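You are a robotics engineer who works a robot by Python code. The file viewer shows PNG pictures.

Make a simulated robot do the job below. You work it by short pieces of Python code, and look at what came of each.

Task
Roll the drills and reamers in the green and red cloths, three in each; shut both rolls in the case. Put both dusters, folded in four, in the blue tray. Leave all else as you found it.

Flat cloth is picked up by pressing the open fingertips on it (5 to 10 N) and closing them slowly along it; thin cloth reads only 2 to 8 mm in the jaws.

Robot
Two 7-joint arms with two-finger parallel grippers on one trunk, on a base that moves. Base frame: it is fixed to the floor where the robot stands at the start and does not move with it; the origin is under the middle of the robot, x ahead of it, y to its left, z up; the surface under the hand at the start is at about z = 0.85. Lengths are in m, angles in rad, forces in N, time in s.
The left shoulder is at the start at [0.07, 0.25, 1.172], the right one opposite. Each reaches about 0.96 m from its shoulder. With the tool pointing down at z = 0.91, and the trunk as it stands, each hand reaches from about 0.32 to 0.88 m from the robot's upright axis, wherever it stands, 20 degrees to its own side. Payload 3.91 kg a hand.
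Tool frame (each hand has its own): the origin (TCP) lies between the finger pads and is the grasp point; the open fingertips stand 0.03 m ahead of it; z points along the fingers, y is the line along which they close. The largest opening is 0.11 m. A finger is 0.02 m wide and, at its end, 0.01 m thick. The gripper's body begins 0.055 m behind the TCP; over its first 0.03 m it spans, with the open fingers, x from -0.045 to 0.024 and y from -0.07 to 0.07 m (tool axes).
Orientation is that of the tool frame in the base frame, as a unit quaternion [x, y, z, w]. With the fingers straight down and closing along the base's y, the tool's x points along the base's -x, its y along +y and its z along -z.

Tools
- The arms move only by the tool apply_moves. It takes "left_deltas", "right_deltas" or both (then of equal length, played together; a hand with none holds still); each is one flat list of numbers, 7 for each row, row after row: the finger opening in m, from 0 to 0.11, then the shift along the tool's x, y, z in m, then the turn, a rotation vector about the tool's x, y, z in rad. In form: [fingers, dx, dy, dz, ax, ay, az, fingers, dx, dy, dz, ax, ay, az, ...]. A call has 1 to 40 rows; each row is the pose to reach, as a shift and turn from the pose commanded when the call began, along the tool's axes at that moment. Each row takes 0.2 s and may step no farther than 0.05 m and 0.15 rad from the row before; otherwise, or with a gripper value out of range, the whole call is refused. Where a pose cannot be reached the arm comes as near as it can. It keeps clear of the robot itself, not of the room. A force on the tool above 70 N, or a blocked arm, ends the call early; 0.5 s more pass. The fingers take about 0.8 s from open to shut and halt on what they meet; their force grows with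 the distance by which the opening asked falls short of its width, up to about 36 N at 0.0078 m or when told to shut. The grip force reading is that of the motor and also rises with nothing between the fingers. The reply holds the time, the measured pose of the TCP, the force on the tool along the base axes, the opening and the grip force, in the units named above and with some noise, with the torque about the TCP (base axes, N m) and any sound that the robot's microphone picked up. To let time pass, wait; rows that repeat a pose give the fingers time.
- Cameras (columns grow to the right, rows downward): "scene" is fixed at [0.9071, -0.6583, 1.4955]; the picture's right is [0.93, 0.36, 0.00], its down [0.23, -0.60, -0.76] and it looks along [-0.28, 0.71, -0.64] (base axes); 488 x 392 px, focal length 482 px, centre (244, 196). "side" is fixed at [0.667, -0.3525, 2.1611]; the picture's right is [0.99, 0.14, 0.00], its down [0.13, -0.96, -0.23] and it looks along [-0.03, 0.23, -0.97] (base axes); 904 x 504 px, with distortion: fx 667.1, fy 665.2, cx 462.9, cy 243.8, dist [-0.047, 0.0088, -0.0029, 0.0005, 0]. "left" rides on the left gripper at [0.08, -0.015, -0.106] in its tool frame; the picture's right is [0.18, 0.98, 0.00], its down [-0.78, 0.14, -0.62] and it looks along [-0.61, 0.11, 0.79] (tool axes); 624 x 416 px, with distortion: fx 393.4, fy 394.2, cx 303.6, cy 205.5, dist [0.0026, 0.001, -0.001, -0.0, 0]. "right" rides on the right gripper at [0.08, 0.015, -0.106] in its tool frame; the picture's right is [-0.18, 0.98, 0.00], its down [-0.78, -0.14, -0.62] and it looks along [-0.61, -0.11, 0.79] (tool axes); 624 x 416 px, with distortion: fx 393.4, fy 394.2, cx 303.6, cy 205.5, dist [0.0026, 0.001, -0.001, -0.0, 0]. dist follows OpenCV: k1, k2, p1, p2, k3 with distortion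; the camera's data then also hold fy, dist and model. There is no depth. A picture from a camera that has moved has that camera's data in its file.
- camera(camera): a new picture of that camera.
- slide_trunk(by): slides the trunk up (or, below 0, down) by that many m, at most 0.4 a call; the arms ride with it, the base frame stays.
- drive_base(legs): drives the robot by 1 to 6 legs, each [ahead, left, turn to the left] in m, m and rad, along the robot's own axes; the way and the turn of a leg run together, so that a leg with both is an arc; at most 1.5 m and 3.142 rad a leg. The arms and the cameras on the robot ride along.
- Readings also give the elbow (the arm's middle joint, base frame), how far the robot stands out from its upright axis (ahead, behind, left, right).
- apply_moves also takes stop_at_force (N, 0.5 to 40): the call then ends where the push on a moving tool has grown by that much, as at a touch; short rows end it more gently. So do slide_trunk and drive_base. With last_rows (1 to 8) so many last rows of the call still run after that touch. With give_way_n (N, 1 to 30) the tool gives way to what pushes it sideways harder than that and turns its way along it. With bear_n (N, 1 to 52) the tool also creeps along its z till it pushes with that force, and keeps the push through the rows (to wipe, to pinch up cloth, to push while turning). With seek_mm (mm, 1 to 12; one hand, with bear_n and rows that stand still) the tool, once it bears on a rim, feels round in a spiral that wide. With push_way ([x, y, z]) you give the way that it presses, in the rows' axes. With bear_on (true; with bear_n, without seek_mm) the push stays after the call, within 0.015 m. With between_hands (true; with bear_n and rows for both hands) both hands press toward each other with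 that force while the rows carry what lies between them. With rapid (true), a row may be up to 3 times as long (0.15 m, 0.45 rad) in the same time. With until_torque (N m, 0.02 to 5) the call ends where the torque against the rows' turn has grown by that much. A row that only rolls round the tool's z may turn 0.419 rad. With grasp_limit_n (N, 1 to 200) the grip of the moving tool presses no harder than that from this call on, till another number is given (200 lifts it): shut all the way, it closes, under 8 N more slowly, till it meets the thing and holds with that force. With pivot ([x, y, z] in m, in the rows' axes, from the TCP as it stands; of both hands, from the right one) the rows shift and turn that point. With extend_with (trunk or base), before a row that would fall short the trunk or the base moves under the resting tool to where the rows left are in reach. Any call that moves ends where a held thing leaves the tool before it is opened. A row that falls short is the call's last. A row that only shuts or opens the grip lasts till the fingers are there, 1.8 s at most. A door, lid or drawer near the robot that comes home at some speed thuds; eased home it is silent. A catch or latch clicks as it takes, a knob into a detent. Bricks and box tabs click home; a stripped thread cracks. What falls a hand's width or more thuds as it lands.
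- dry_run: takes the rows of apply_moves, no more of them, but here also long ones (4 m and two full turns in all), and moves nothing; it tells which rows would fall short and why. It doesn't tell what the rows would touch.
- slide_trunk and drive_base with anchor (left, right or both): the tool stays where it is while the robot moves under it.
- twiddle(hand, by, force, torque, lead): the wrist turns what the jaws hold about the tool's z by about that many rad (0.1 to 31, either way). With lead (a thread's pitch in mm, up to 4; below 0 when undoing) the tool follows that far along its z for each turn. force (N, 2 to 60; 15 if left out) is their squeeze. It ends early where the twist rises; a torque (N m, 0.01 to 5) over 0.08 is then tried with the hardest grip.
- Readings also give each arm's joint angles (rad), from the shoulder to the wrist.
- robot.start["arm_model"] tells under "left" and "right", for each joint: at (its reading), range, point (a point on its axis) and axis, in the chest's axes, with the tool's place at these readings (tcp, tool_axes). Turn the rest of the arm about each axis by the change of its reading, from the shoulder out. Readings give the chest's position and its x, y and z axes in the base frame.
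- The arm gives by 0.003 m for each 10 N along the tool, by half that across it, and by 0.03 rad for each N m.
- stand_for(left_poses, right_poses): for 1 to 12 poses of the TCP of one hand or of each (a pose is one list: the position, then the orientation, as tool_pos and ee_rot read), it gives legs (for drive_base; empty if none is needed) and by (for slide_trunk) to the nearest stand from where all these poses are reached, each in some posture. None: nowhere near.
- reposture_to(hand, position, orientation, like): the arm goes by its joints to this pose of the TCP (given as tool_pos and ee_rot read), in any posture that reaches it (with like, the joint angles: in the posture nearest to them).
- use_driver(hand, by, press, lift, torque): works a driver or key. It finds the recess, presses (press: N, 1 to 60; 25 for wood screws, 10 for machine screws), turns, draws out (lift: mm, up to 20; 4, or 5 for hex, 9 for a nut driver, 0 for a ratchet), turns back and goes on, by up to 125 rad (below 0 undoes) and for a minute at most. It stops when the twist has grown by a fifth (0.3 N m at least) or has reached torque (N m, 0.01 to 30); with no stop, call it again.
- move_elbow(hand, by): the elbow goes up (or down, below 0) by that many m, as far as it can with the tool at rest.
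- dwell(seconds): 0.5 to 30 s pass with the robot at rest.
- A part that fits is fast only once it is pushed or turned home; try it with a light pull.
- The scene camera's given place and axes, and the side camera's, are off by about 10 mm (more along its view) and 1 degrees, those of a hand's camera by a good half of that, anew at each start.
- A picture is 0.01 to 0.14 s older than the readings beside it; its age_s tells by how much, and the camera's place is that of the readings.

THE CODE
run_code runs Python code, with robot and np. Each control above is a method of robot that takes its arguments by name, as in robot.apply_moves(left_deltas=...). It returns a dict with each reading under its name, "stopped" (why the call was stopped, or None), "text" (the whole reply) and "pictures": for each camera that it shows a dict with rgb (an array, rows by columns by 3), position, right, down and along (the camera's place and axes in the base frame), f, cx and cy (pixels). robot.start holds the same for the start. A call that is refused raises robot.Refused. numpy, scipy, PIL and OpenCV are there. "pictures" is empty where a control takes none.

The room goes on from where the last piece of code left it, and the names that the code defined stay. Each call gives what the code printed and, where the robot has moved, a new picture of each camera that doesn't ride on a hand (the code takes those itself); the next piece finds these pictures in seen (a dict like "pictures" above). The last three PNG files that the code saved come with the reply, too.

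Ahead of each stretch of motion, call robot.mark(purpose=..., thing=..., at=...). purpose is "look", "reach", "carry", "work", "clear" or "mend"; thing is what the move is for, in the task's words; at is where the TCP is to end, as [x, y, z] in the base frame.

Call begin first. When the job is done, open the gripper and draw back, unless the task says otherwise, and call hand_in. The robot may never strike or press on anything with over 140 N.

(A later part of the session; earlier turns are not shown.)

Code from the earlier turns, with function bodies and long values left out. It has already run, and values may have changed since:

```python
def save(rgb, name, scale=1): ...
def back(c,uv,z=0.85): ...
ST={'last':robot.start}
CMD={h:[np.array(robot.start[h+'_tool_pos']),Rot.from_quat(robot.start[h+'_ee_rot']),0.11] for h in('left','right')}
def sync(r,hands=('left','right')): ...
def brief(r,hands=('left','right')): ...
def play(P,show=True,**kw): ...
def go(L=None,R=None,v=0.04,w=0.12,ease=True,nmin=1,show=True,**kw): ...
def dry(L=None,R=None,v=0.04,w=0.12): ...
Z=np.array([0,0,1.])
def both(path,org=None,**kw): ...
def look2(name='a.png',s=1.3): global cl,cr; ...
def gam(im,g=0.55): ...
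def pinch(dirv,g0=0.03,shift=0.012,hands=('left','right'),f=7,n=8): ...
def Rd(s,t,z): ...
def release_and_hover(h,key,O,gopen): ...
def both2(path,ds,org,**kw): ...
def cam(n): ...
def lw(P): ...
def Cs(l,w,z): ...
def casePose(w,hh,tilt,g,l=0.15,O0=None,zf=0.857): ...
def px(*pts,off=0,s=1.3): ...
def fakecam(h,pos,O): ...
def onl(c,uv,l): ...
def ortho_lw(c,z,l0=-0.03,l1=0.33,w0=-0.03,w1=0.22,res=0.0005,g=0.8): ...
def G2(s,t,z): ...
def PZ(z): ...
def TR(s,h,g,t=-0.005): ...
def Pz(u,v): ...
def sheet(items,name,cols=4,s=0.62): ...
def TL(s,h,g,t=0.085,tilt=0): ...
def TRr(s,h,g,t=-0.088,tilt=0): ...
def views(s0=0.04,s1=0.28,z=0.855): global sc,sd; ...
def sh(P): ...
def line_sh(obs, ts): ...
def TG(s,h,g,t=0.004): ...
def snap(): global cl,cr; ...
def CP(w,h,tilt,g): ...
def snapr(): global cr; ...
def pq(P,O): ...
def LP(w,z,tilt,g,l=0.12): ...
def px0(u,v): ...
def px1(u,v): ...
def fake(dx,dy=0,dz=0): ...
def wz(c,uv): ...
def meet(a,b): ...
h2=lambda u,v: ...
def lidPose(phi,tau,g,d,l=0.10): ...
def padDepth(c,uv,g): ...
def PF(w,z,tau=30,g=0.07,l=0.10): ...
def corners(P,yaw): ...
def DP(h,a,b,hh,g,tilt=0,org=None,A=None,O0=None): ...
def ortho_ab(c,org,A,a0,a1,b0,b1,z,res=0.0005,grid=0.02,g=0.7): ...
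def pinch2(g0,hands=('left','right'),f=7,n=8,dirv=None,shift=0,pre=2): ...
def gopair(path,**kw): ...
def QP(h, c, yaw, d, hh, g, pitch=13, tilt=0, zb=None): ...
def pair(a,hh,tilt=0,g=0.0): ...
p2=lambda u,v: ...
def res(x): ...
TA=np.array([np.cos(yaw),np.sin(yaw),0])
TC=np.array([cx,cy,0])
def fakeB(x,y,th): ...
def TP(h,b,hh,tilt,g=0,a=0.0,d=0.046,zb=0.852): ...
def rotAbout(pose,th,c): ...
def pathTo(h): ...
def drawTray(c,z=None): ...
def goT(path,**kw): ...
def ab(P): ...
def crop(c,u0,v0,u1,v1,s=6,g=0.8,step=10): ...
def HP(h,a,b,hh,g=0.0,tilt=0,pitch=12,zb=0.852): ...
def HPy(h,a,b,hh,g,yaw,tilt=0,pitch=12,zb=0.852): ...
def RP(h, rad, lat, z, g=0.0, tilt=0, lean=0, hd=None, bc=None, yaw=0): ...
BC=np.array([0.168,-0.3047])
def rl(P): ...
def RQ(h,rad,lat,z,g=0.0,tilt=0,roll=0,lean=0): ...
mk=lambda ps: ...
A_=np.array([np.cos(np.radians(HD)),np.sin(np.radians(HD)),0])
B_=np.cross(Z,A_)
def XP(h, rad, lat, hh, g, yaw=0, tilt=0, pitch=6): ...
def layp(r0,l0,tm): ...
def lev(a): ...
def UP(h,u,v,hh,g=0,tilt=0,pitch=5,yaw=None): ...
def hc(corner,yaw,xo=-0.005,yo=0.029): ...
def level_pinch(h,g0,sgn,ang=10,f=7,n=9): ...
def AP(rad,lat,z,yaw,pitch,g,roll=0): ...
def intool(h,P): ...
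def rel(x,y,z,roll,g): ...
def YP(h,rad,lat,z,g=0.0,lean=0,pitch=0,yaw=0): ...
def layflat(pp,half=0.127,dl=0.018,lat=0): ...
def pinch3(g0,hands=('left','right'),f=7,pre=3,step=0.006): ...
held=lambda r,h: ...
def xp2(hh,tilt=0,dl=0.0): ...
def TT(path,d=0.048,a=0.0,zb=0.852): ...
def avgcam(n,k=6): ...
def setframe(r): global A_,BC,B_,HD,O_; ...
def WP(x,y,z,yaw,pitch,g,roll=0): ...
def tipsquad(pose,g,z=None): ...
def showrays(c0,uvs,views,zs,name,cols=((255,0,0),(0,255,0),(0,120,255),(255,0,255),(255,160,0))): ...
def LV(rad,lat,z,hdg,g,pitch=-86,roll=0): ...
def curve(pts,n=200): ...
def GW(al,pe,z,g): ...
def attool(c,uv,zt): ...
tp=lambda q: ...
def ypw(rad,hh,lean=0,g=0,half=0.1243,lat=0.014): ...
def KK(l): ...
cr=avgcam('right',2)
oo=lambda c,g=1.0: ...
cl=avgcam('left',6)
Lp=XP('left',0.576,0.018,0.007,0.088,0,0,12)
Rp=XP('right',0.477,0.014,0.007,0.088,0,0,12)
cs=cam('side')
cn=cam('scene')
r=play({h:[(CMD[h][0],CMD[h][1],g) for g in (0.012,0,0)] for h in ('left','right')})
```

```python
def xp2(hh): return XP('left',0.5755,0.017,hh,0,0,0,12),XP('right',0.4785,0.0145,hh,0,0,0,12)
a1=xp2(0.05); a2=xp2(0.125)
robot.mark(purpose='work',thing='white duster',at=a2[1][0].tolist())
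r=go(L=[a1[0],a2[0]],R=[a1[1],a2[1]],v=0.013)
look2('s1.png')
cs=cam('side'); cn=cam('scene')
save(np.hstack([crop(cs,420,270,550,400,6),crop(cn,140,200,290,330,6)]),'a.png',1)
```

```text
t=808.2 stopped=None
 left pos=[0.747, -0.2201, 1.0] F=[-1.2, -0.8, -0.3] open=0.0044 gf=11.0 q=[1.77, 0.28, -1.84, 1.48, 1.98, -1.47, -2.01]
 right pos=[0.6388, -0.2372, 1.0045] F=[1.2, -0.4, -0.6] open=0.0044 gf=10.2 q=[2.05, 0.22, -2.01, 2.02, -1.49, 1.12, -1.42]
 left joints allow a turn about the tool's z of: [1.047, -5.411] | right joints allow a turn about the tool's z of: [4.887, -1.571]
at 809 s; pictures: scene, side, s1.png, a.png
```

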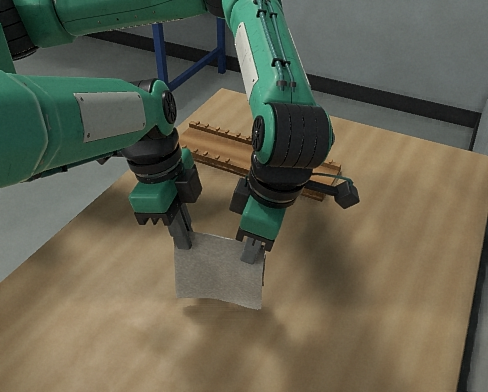

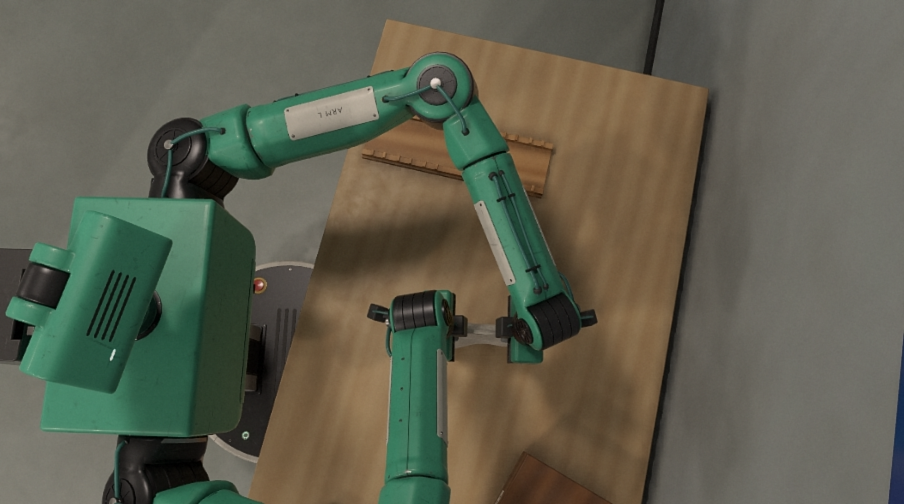

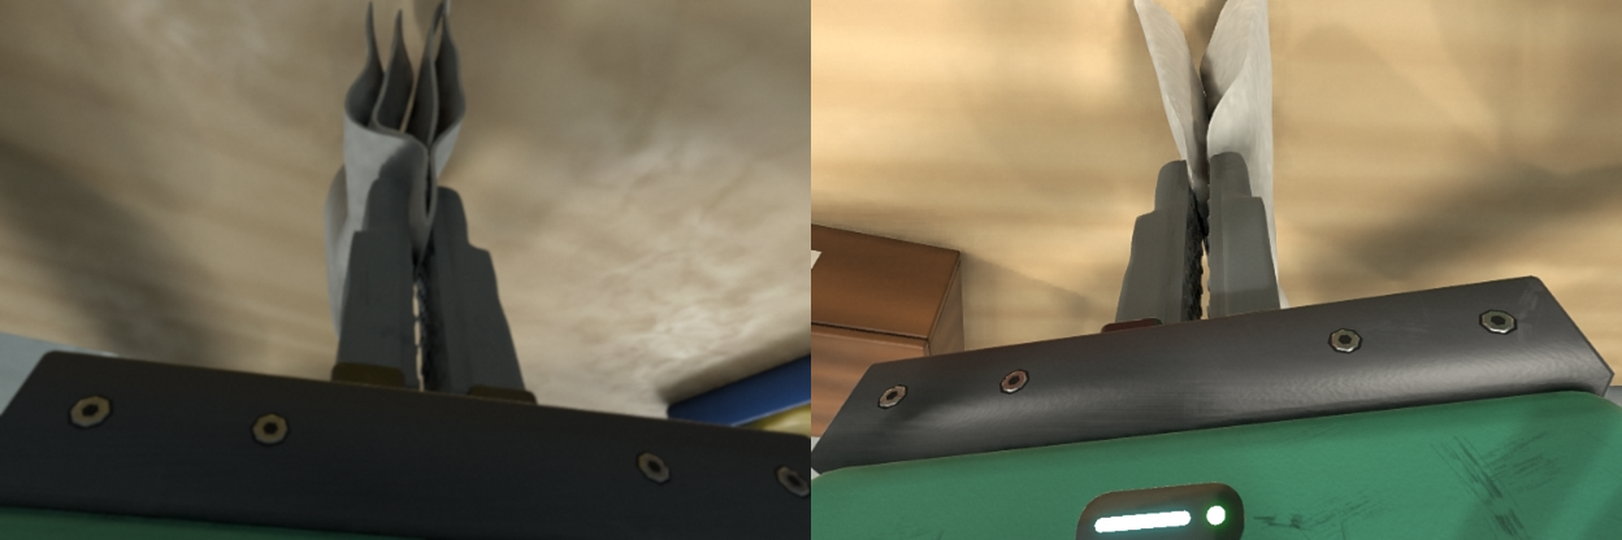

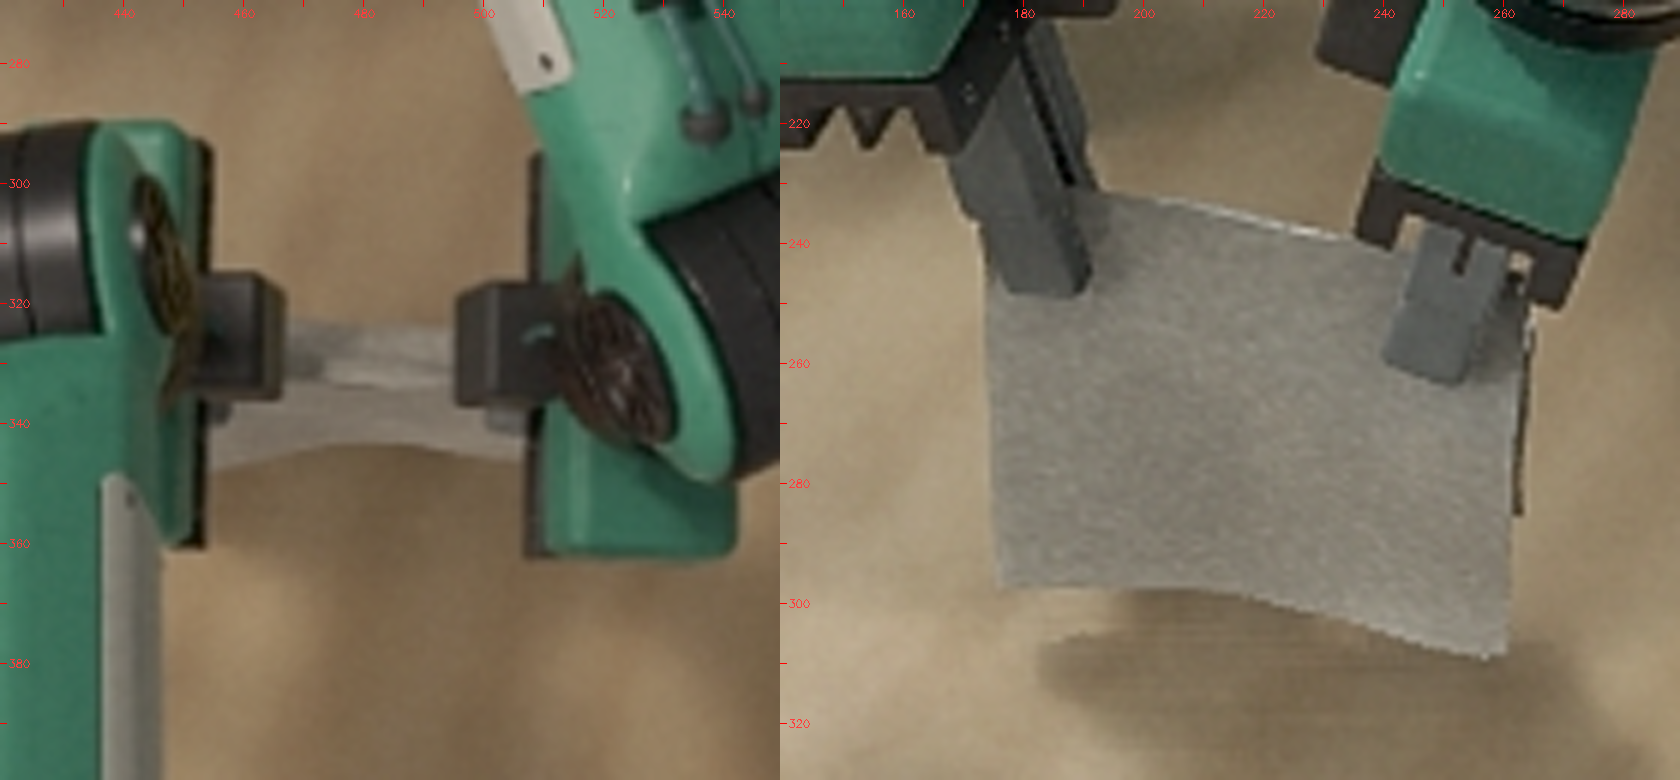

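```python
ang=52.3
pre=[rotAbout(TP(h,-0.03,0.17,0,d=0.048),ang,BC) for h in ('left','right')]
dry(L=[pre[0]],R=[pre[1]])
robot.mark(purpose='carry',thing='white duster',at=TP('right',0.028,0.028,-27,d=0.048)[0].tolist())
r=go(L=[pre[0]],R=[pre[1]],v=0.02,w=0.07)
if not r['stopped'] and r['right_opening']>0.003 and r['left_opening']>0.003:
    r=robot.drive_base(legs=[[0,0,-0.90]]); ST['last']=r; sync(r); setframe(r); brief(r); print(r['robot x, y, heading'])
look2('s1.png')
for h in ('left','right'): print(ab(CMD[h][0]+CMD[h][1].apply([0,0,0.03])))
```

```text
5 rows: every row is in reach
t=812.0 stopped=None
 left pos=[0.7693, -0.2939, 1.0499] F=[-0.5, -0.2, -0.5] open=0.0044 gf=10.8 q=[1.83, 0.13, -1.81, 1.32, 2.09, -1.43, -1.56]
 right pos=[0.6785, -0.356, 1.0542] F=[0.4, -0.2, -0.3] open=0.0044 gf=10.4 q=[2.11, 0.63, -2.02, 2.12, -1.43, 1.14, -2.2]
 left joints allow a turn about the tool's z of: [1.396, -4.887] | right joints allow a turn about the tool's z of: [5.411, -0.698]
t=814.9 stopped=None
 left pos=[0.5472, -0.7691, 1.0495] F=[-0.8, -0.3, -0.4] open=0.0044 gf=11.0 q=[1.83, 0.13, -1.81, 1.33, 2.09, -1.43, -1.55]
 right pos=[0.4424, -0.7364, 1.0542] F=[-0.2, -0.5, -0.2] open=0.0044 gf=9.9 q=[2.11, 0.63, -2.02, 2.12, -1.43, 1.14, -2.2]
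[0.1701, -0.301, -0.785]
[[ 0.0487 -0.0259  1.0202]]
[[-0.0483 -0.0281  1.0249]]
at 816 s; pictures: scene, side, s1.png
```

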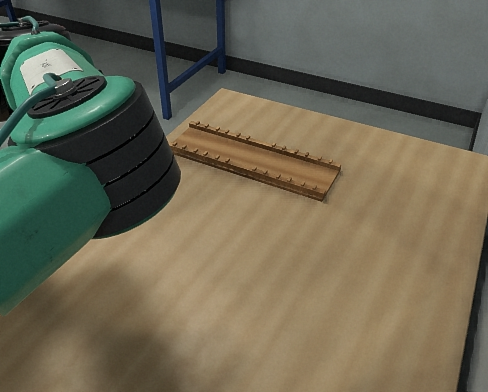

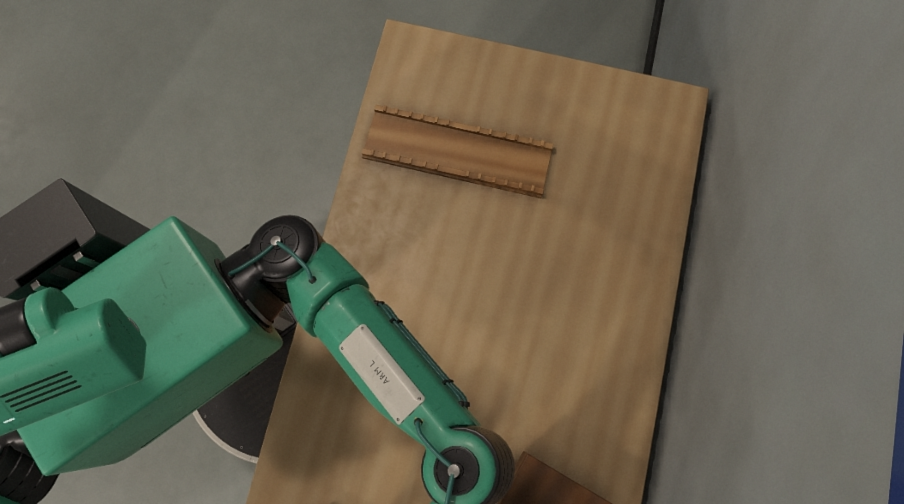

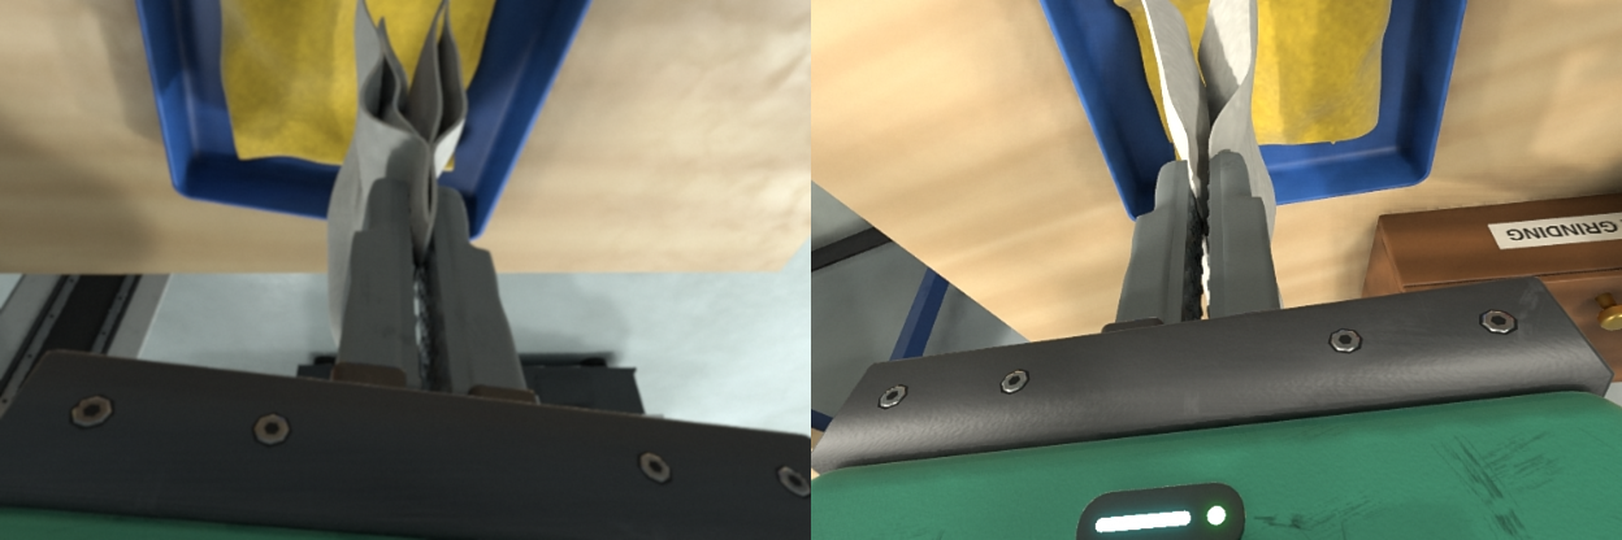

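```python
print(ab(back(cl,np.array([[174,195],[478,238]])/1.3,0.884)),ab(back(cr,np.array([[1131-811,220],[1428-811,183]])/1.3,0.884)))
path=[(-0.10,0.162,0),(-0.128,0.135,0),(-0.115,0.117,-3),(-0.07,0.103,-9),(-0.025,0.08,-16),(0.008,0.052,-23),(0.028,0.028,-27)]
rr=dry(**TT(path),v=0.02)
if 'every row is in reach' in rr['text']:
    robot.mark(purpose='carry',thing='white duster',at=TP('right',0.028,0.028,-27,d=0.048)[0].tolist())
    r=go(**TT(path),v=[0.025,0.018,0.012,0.014,0.014,0.012,0.008],w=0.06)
    look2('s1.png')
```

```text
[[-0.1006  0.1043  0.884 ]
 [-0.0951 -0.1012  0.884 ]] [[ 0.0953 -0.1023  0.884 ]
 [ 0.1015  0.1061  0.884 ]]
19 rows: every row is in reach
t=821.9 stopped=None
 left pos=[0.5686, -0.7052, 0.9068] F=[-0.2, -0.3, 0.3] open=0.0044 gf=11.1 q=[1.6, 0.49, -1.89, 1.74, 1.74, -0.78, -1.58]
 right pos=[0.4655, -0.671, 0.9099] F=[0.1, -0.2, -0.6] open=0.0044 gf=10.4 q=[1.9, 0.12, -2.18, 2.08, -1.83, 1.36, -1.69]
 left joints allow a turn about the tool's z of: [1.396, -5.236] | right joints allow a turn about the tool's z of: [4.887, -1.396]
at 822 s; pictures: scene, side, s1.png
```

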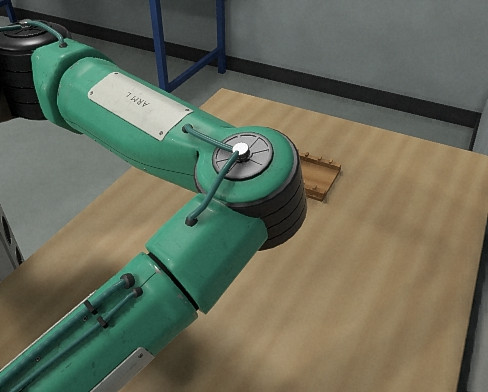

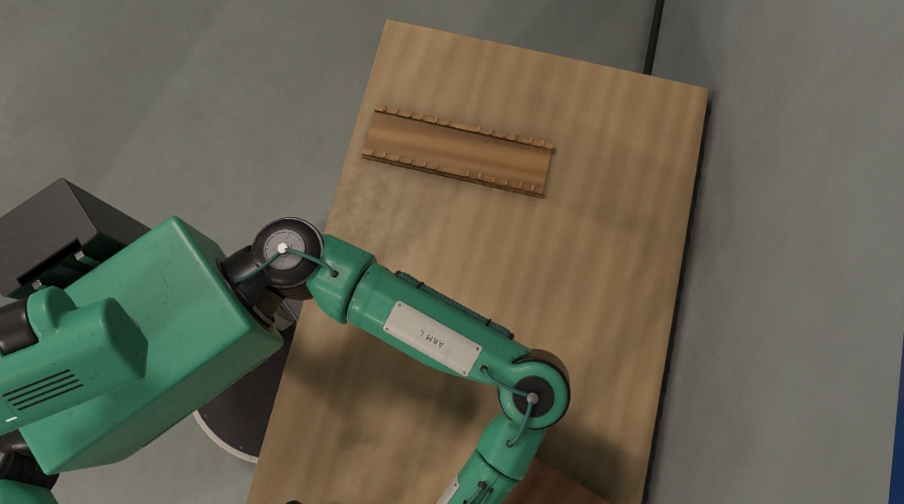

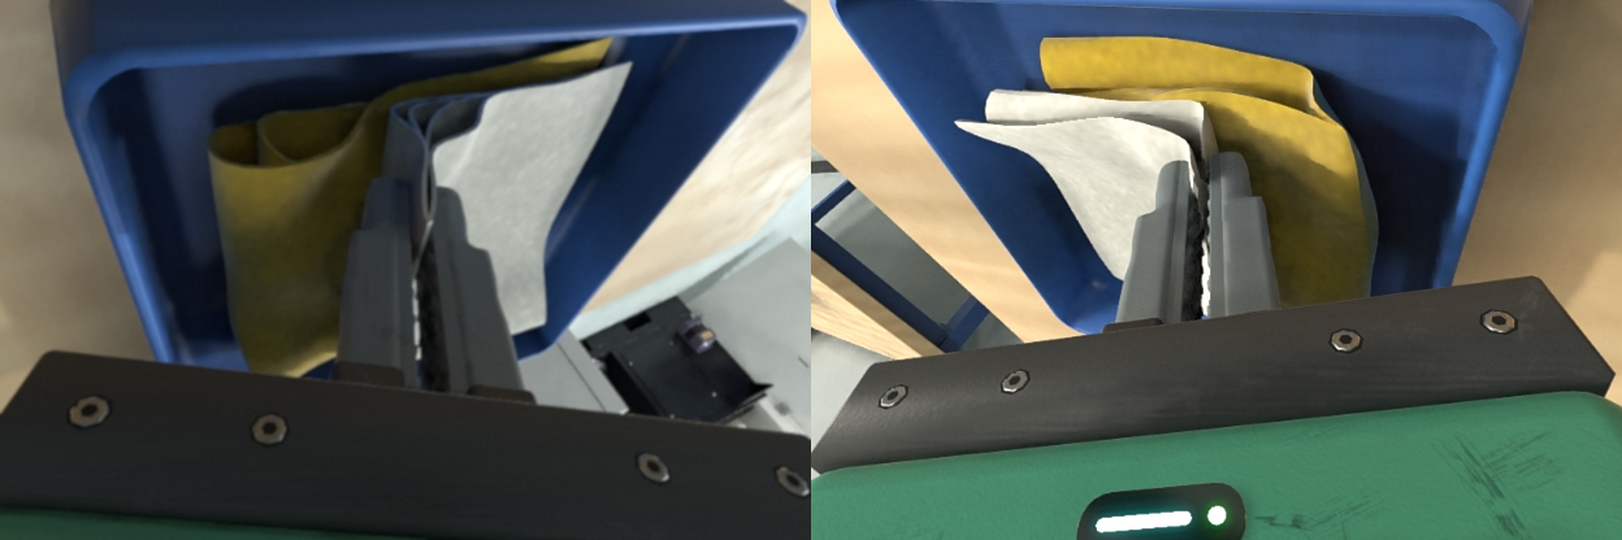

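```python
path=[(0.034,0.030,-27,0.016),(0.050,0.049,-27,0.02),(0.068,0.074,-24,0.022)]
K=TT(path)
K['L']+= [TP('left',0.04,0.11,-12,0.05,d=0.08),TP('left',0.0,0.14,0,0.09,d=0.135)]
K['R']+= [TP('right',0.04,0.11,-12,0.05,d=0.08),TP('right',0.0,0.14,0,0.09,d=0.135)]
robot.mark(purpose='clear',thing='white duster',at=K['R'][-1][0].tolist())
r=go(**K,v=[0.003,0.008,0.012,0.025,0.03],w=0.09)
cl=avgcam('left',3); cr=avgcam('right',3)
save(np.hstack([cl['rgb'],cr['rgb']]).astype(np.uint8),'s1.png',1.3)
save(np.hstack([crop(cl,150,40,430,260,3,0.8,20),crop(cr,180,30,460,250,3,1.4,20)]),'a.png',1)
o1=ortho_ab(cl,np.r_[TC[:2],0],TA,-0.12,0.12,-0.12,0.12,0.872,0.0004,g=0.9); o2=ortho_ab(cr,np.r_[TC[:2],0],TA,-0.12,0.12,-0.12,0.12,0.872,0.0004,g=1.5)
save(np.hstack([o1,o2]),'b.png',1.2)
```

```text
t=826.4 stopped=None
 left pos=[0.6378, -0.7709, 1.0215] F=[-0.2, 0.0, -0.3] open=0.0902 gf=0.0 q=[1.78, 0.18, -1.87, 1.17, 2.07, -1.46, -1.77]
 right pos=[0.37, -0.6824, 1.0253] F=[0.2, 0.1, -0.4] open=0.0898 gf=0.1 q=[2.05, 0.71, -1.97, 2.39, -1.58, 1.18, -1.96]
 left joints allow a turn about the tool's z of: [1.222, -5.061] | right joints allow a turn about the tool's z of: [4.887, -1.047]
at 826 s; pictures: scene, side, s1.png, a.png, b.png
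```

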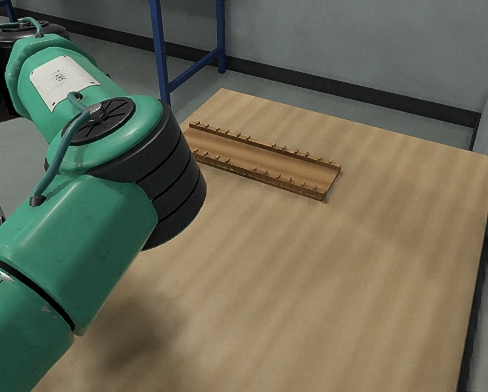

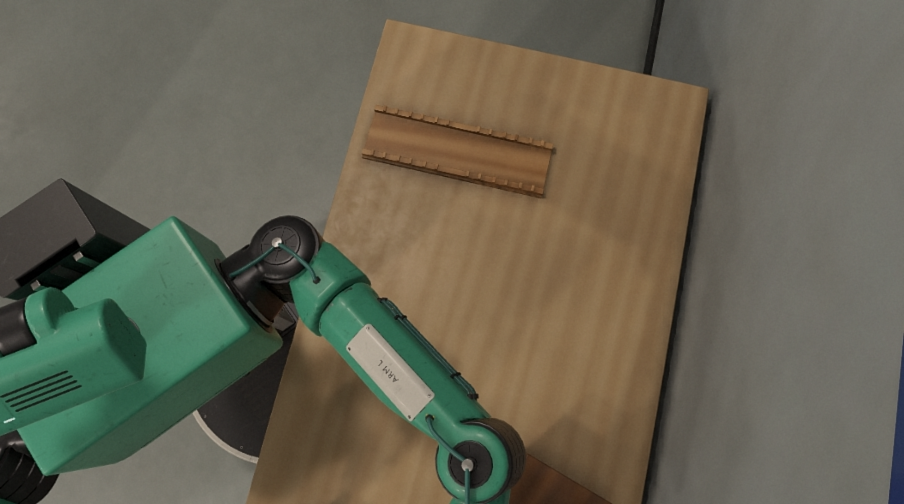

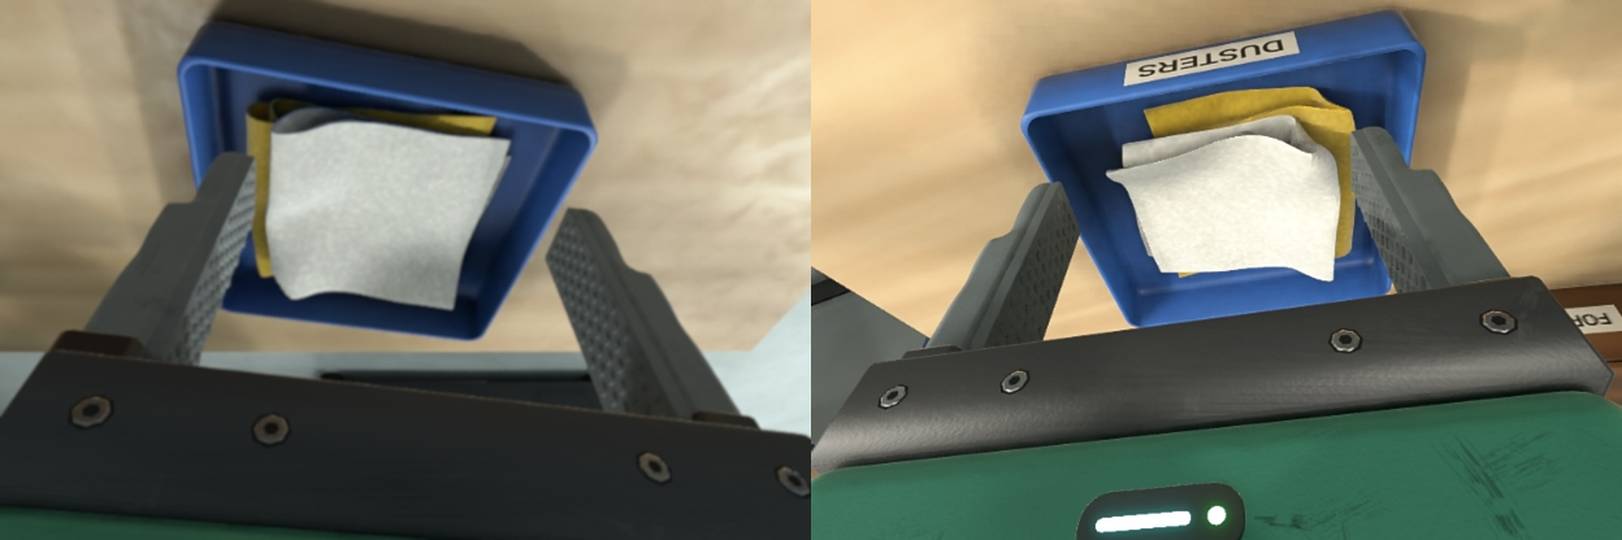

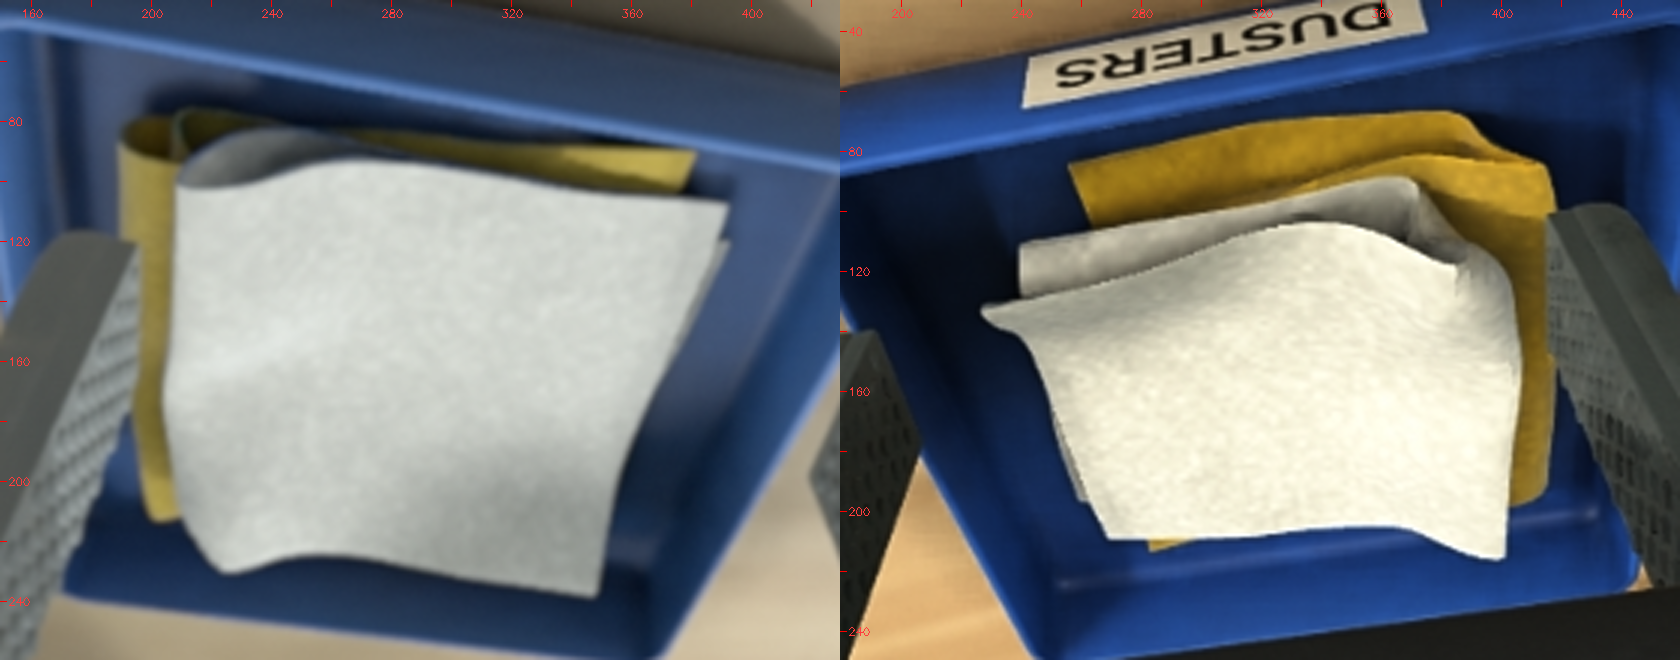

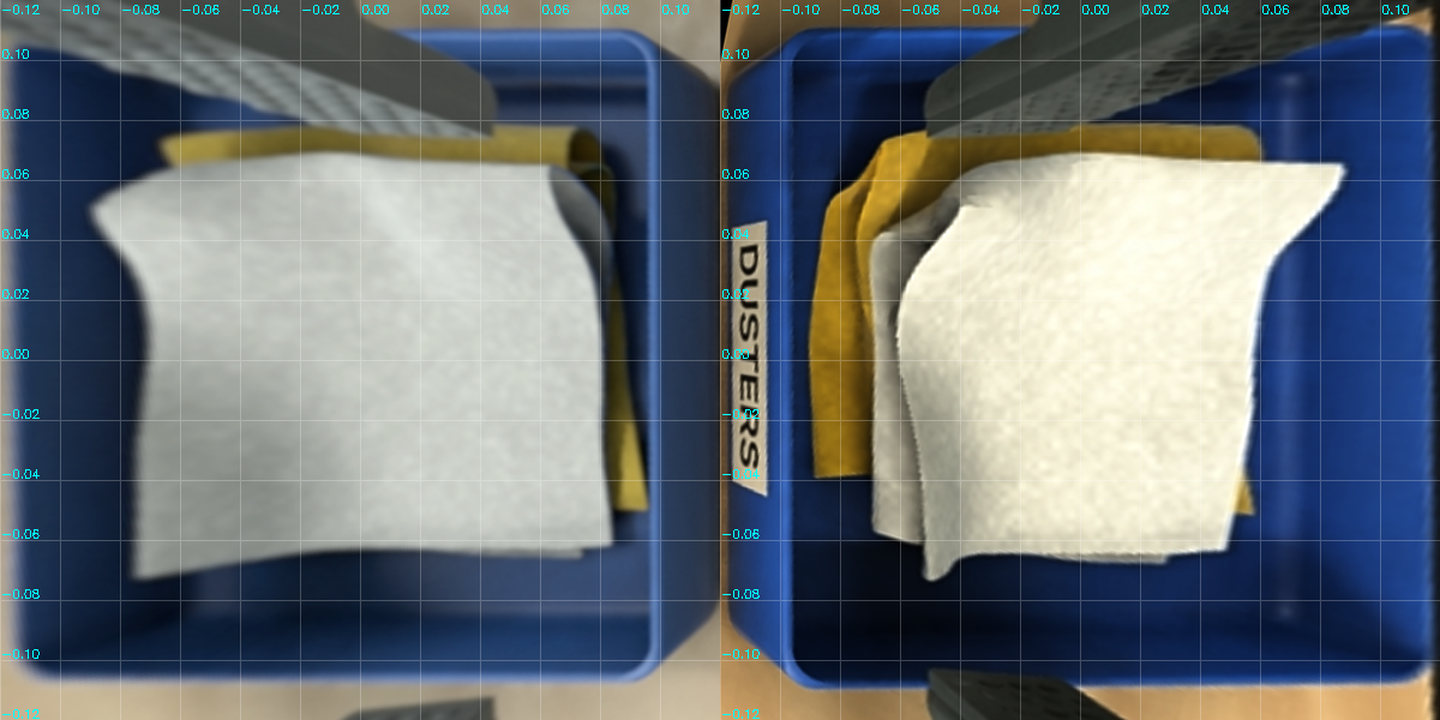

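```python
Lp=(CMD['left'][0]-A_*0.05+B_*0.04+Z*0.08,CMD['left'][1],0.11); Rp=(CMD['right'][0]-A_*0.01-B_*0.04+Z*0.08,CMD['right'][1],0.11)
rr=dry(L=[Lp],R=[Rp])
robot.mark(purpose='clear',thing='white duster',at=Rp[0].tolist())
r=go(L=[Lp],R=[Rp],v=0.03)
look2('s1.png')
```

```text
3 rows: every row is in reach
t=827.7 stopped=None
 left pos=[0.6308, -0.7073, 1.1018] F=[-0.3, 0.4, -0.3] open=0.1100 gf=0.1 q=[1.92, 0.34, -1.82, 1.41, 2.12, -1.52, -1.67]
 right pos=[0.3346, -0.703, 1.1052] F=[0.0, -0.8, -0.5] open=0.1098 gf=0.1 q=[2.21, 0.87, -1.87, 2.4, -1.33, 1.3, -2.13]
 left joints allow a turn about the tool's z of: [1.396, -5.061] | right joints allow a turn about the tool's z of: [5.411, -0.873]
at 828 s; pictures: scene, side, s1.png
```

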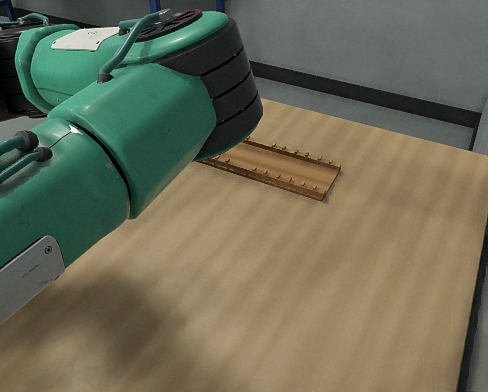

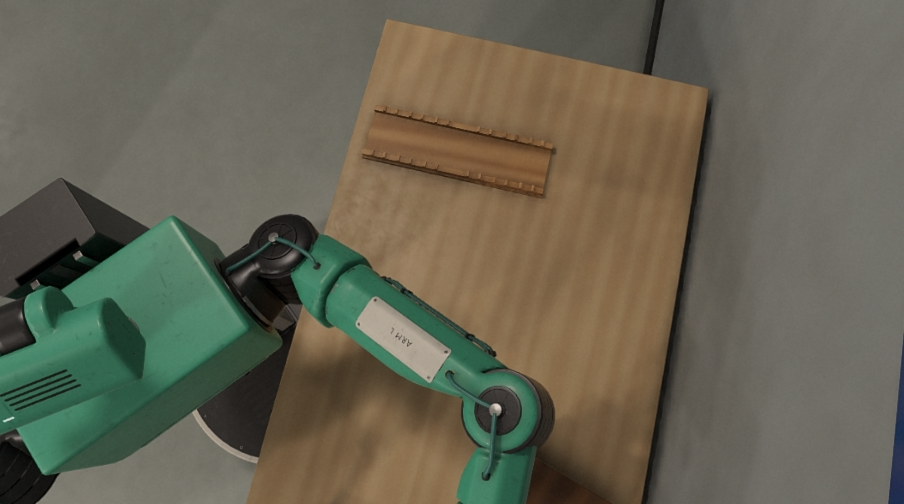

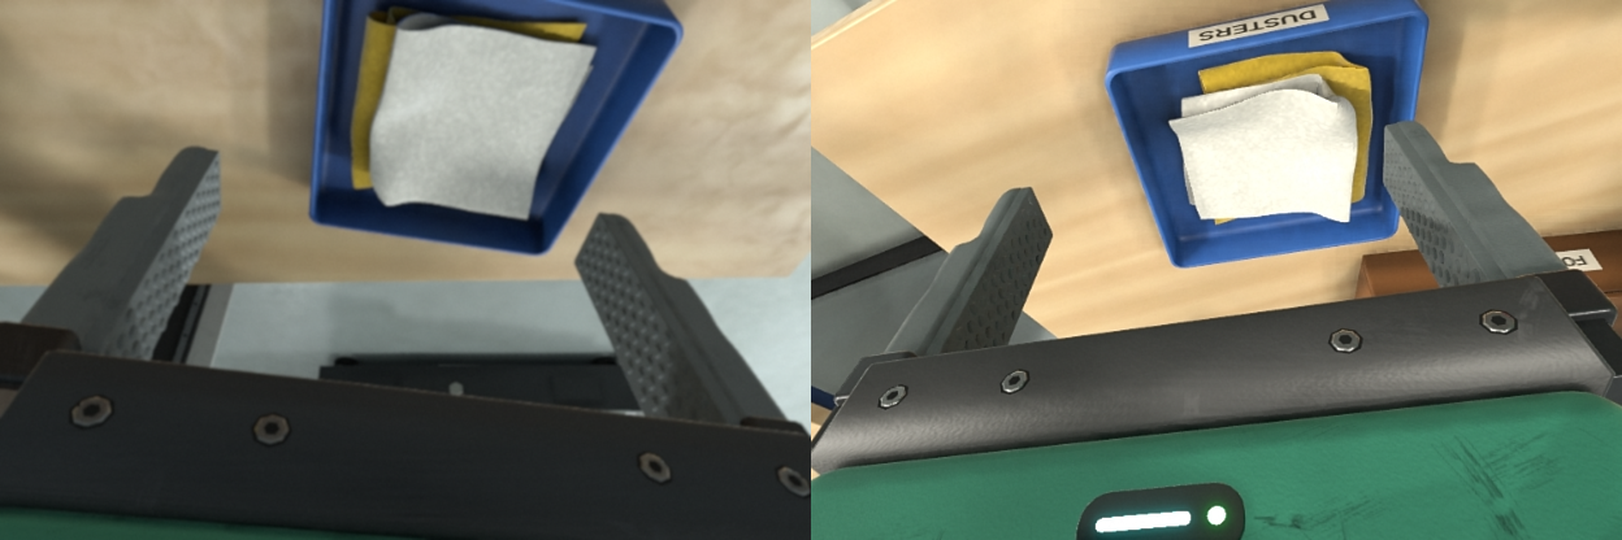

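Request:
hand_in()

```text
Handed in.
```

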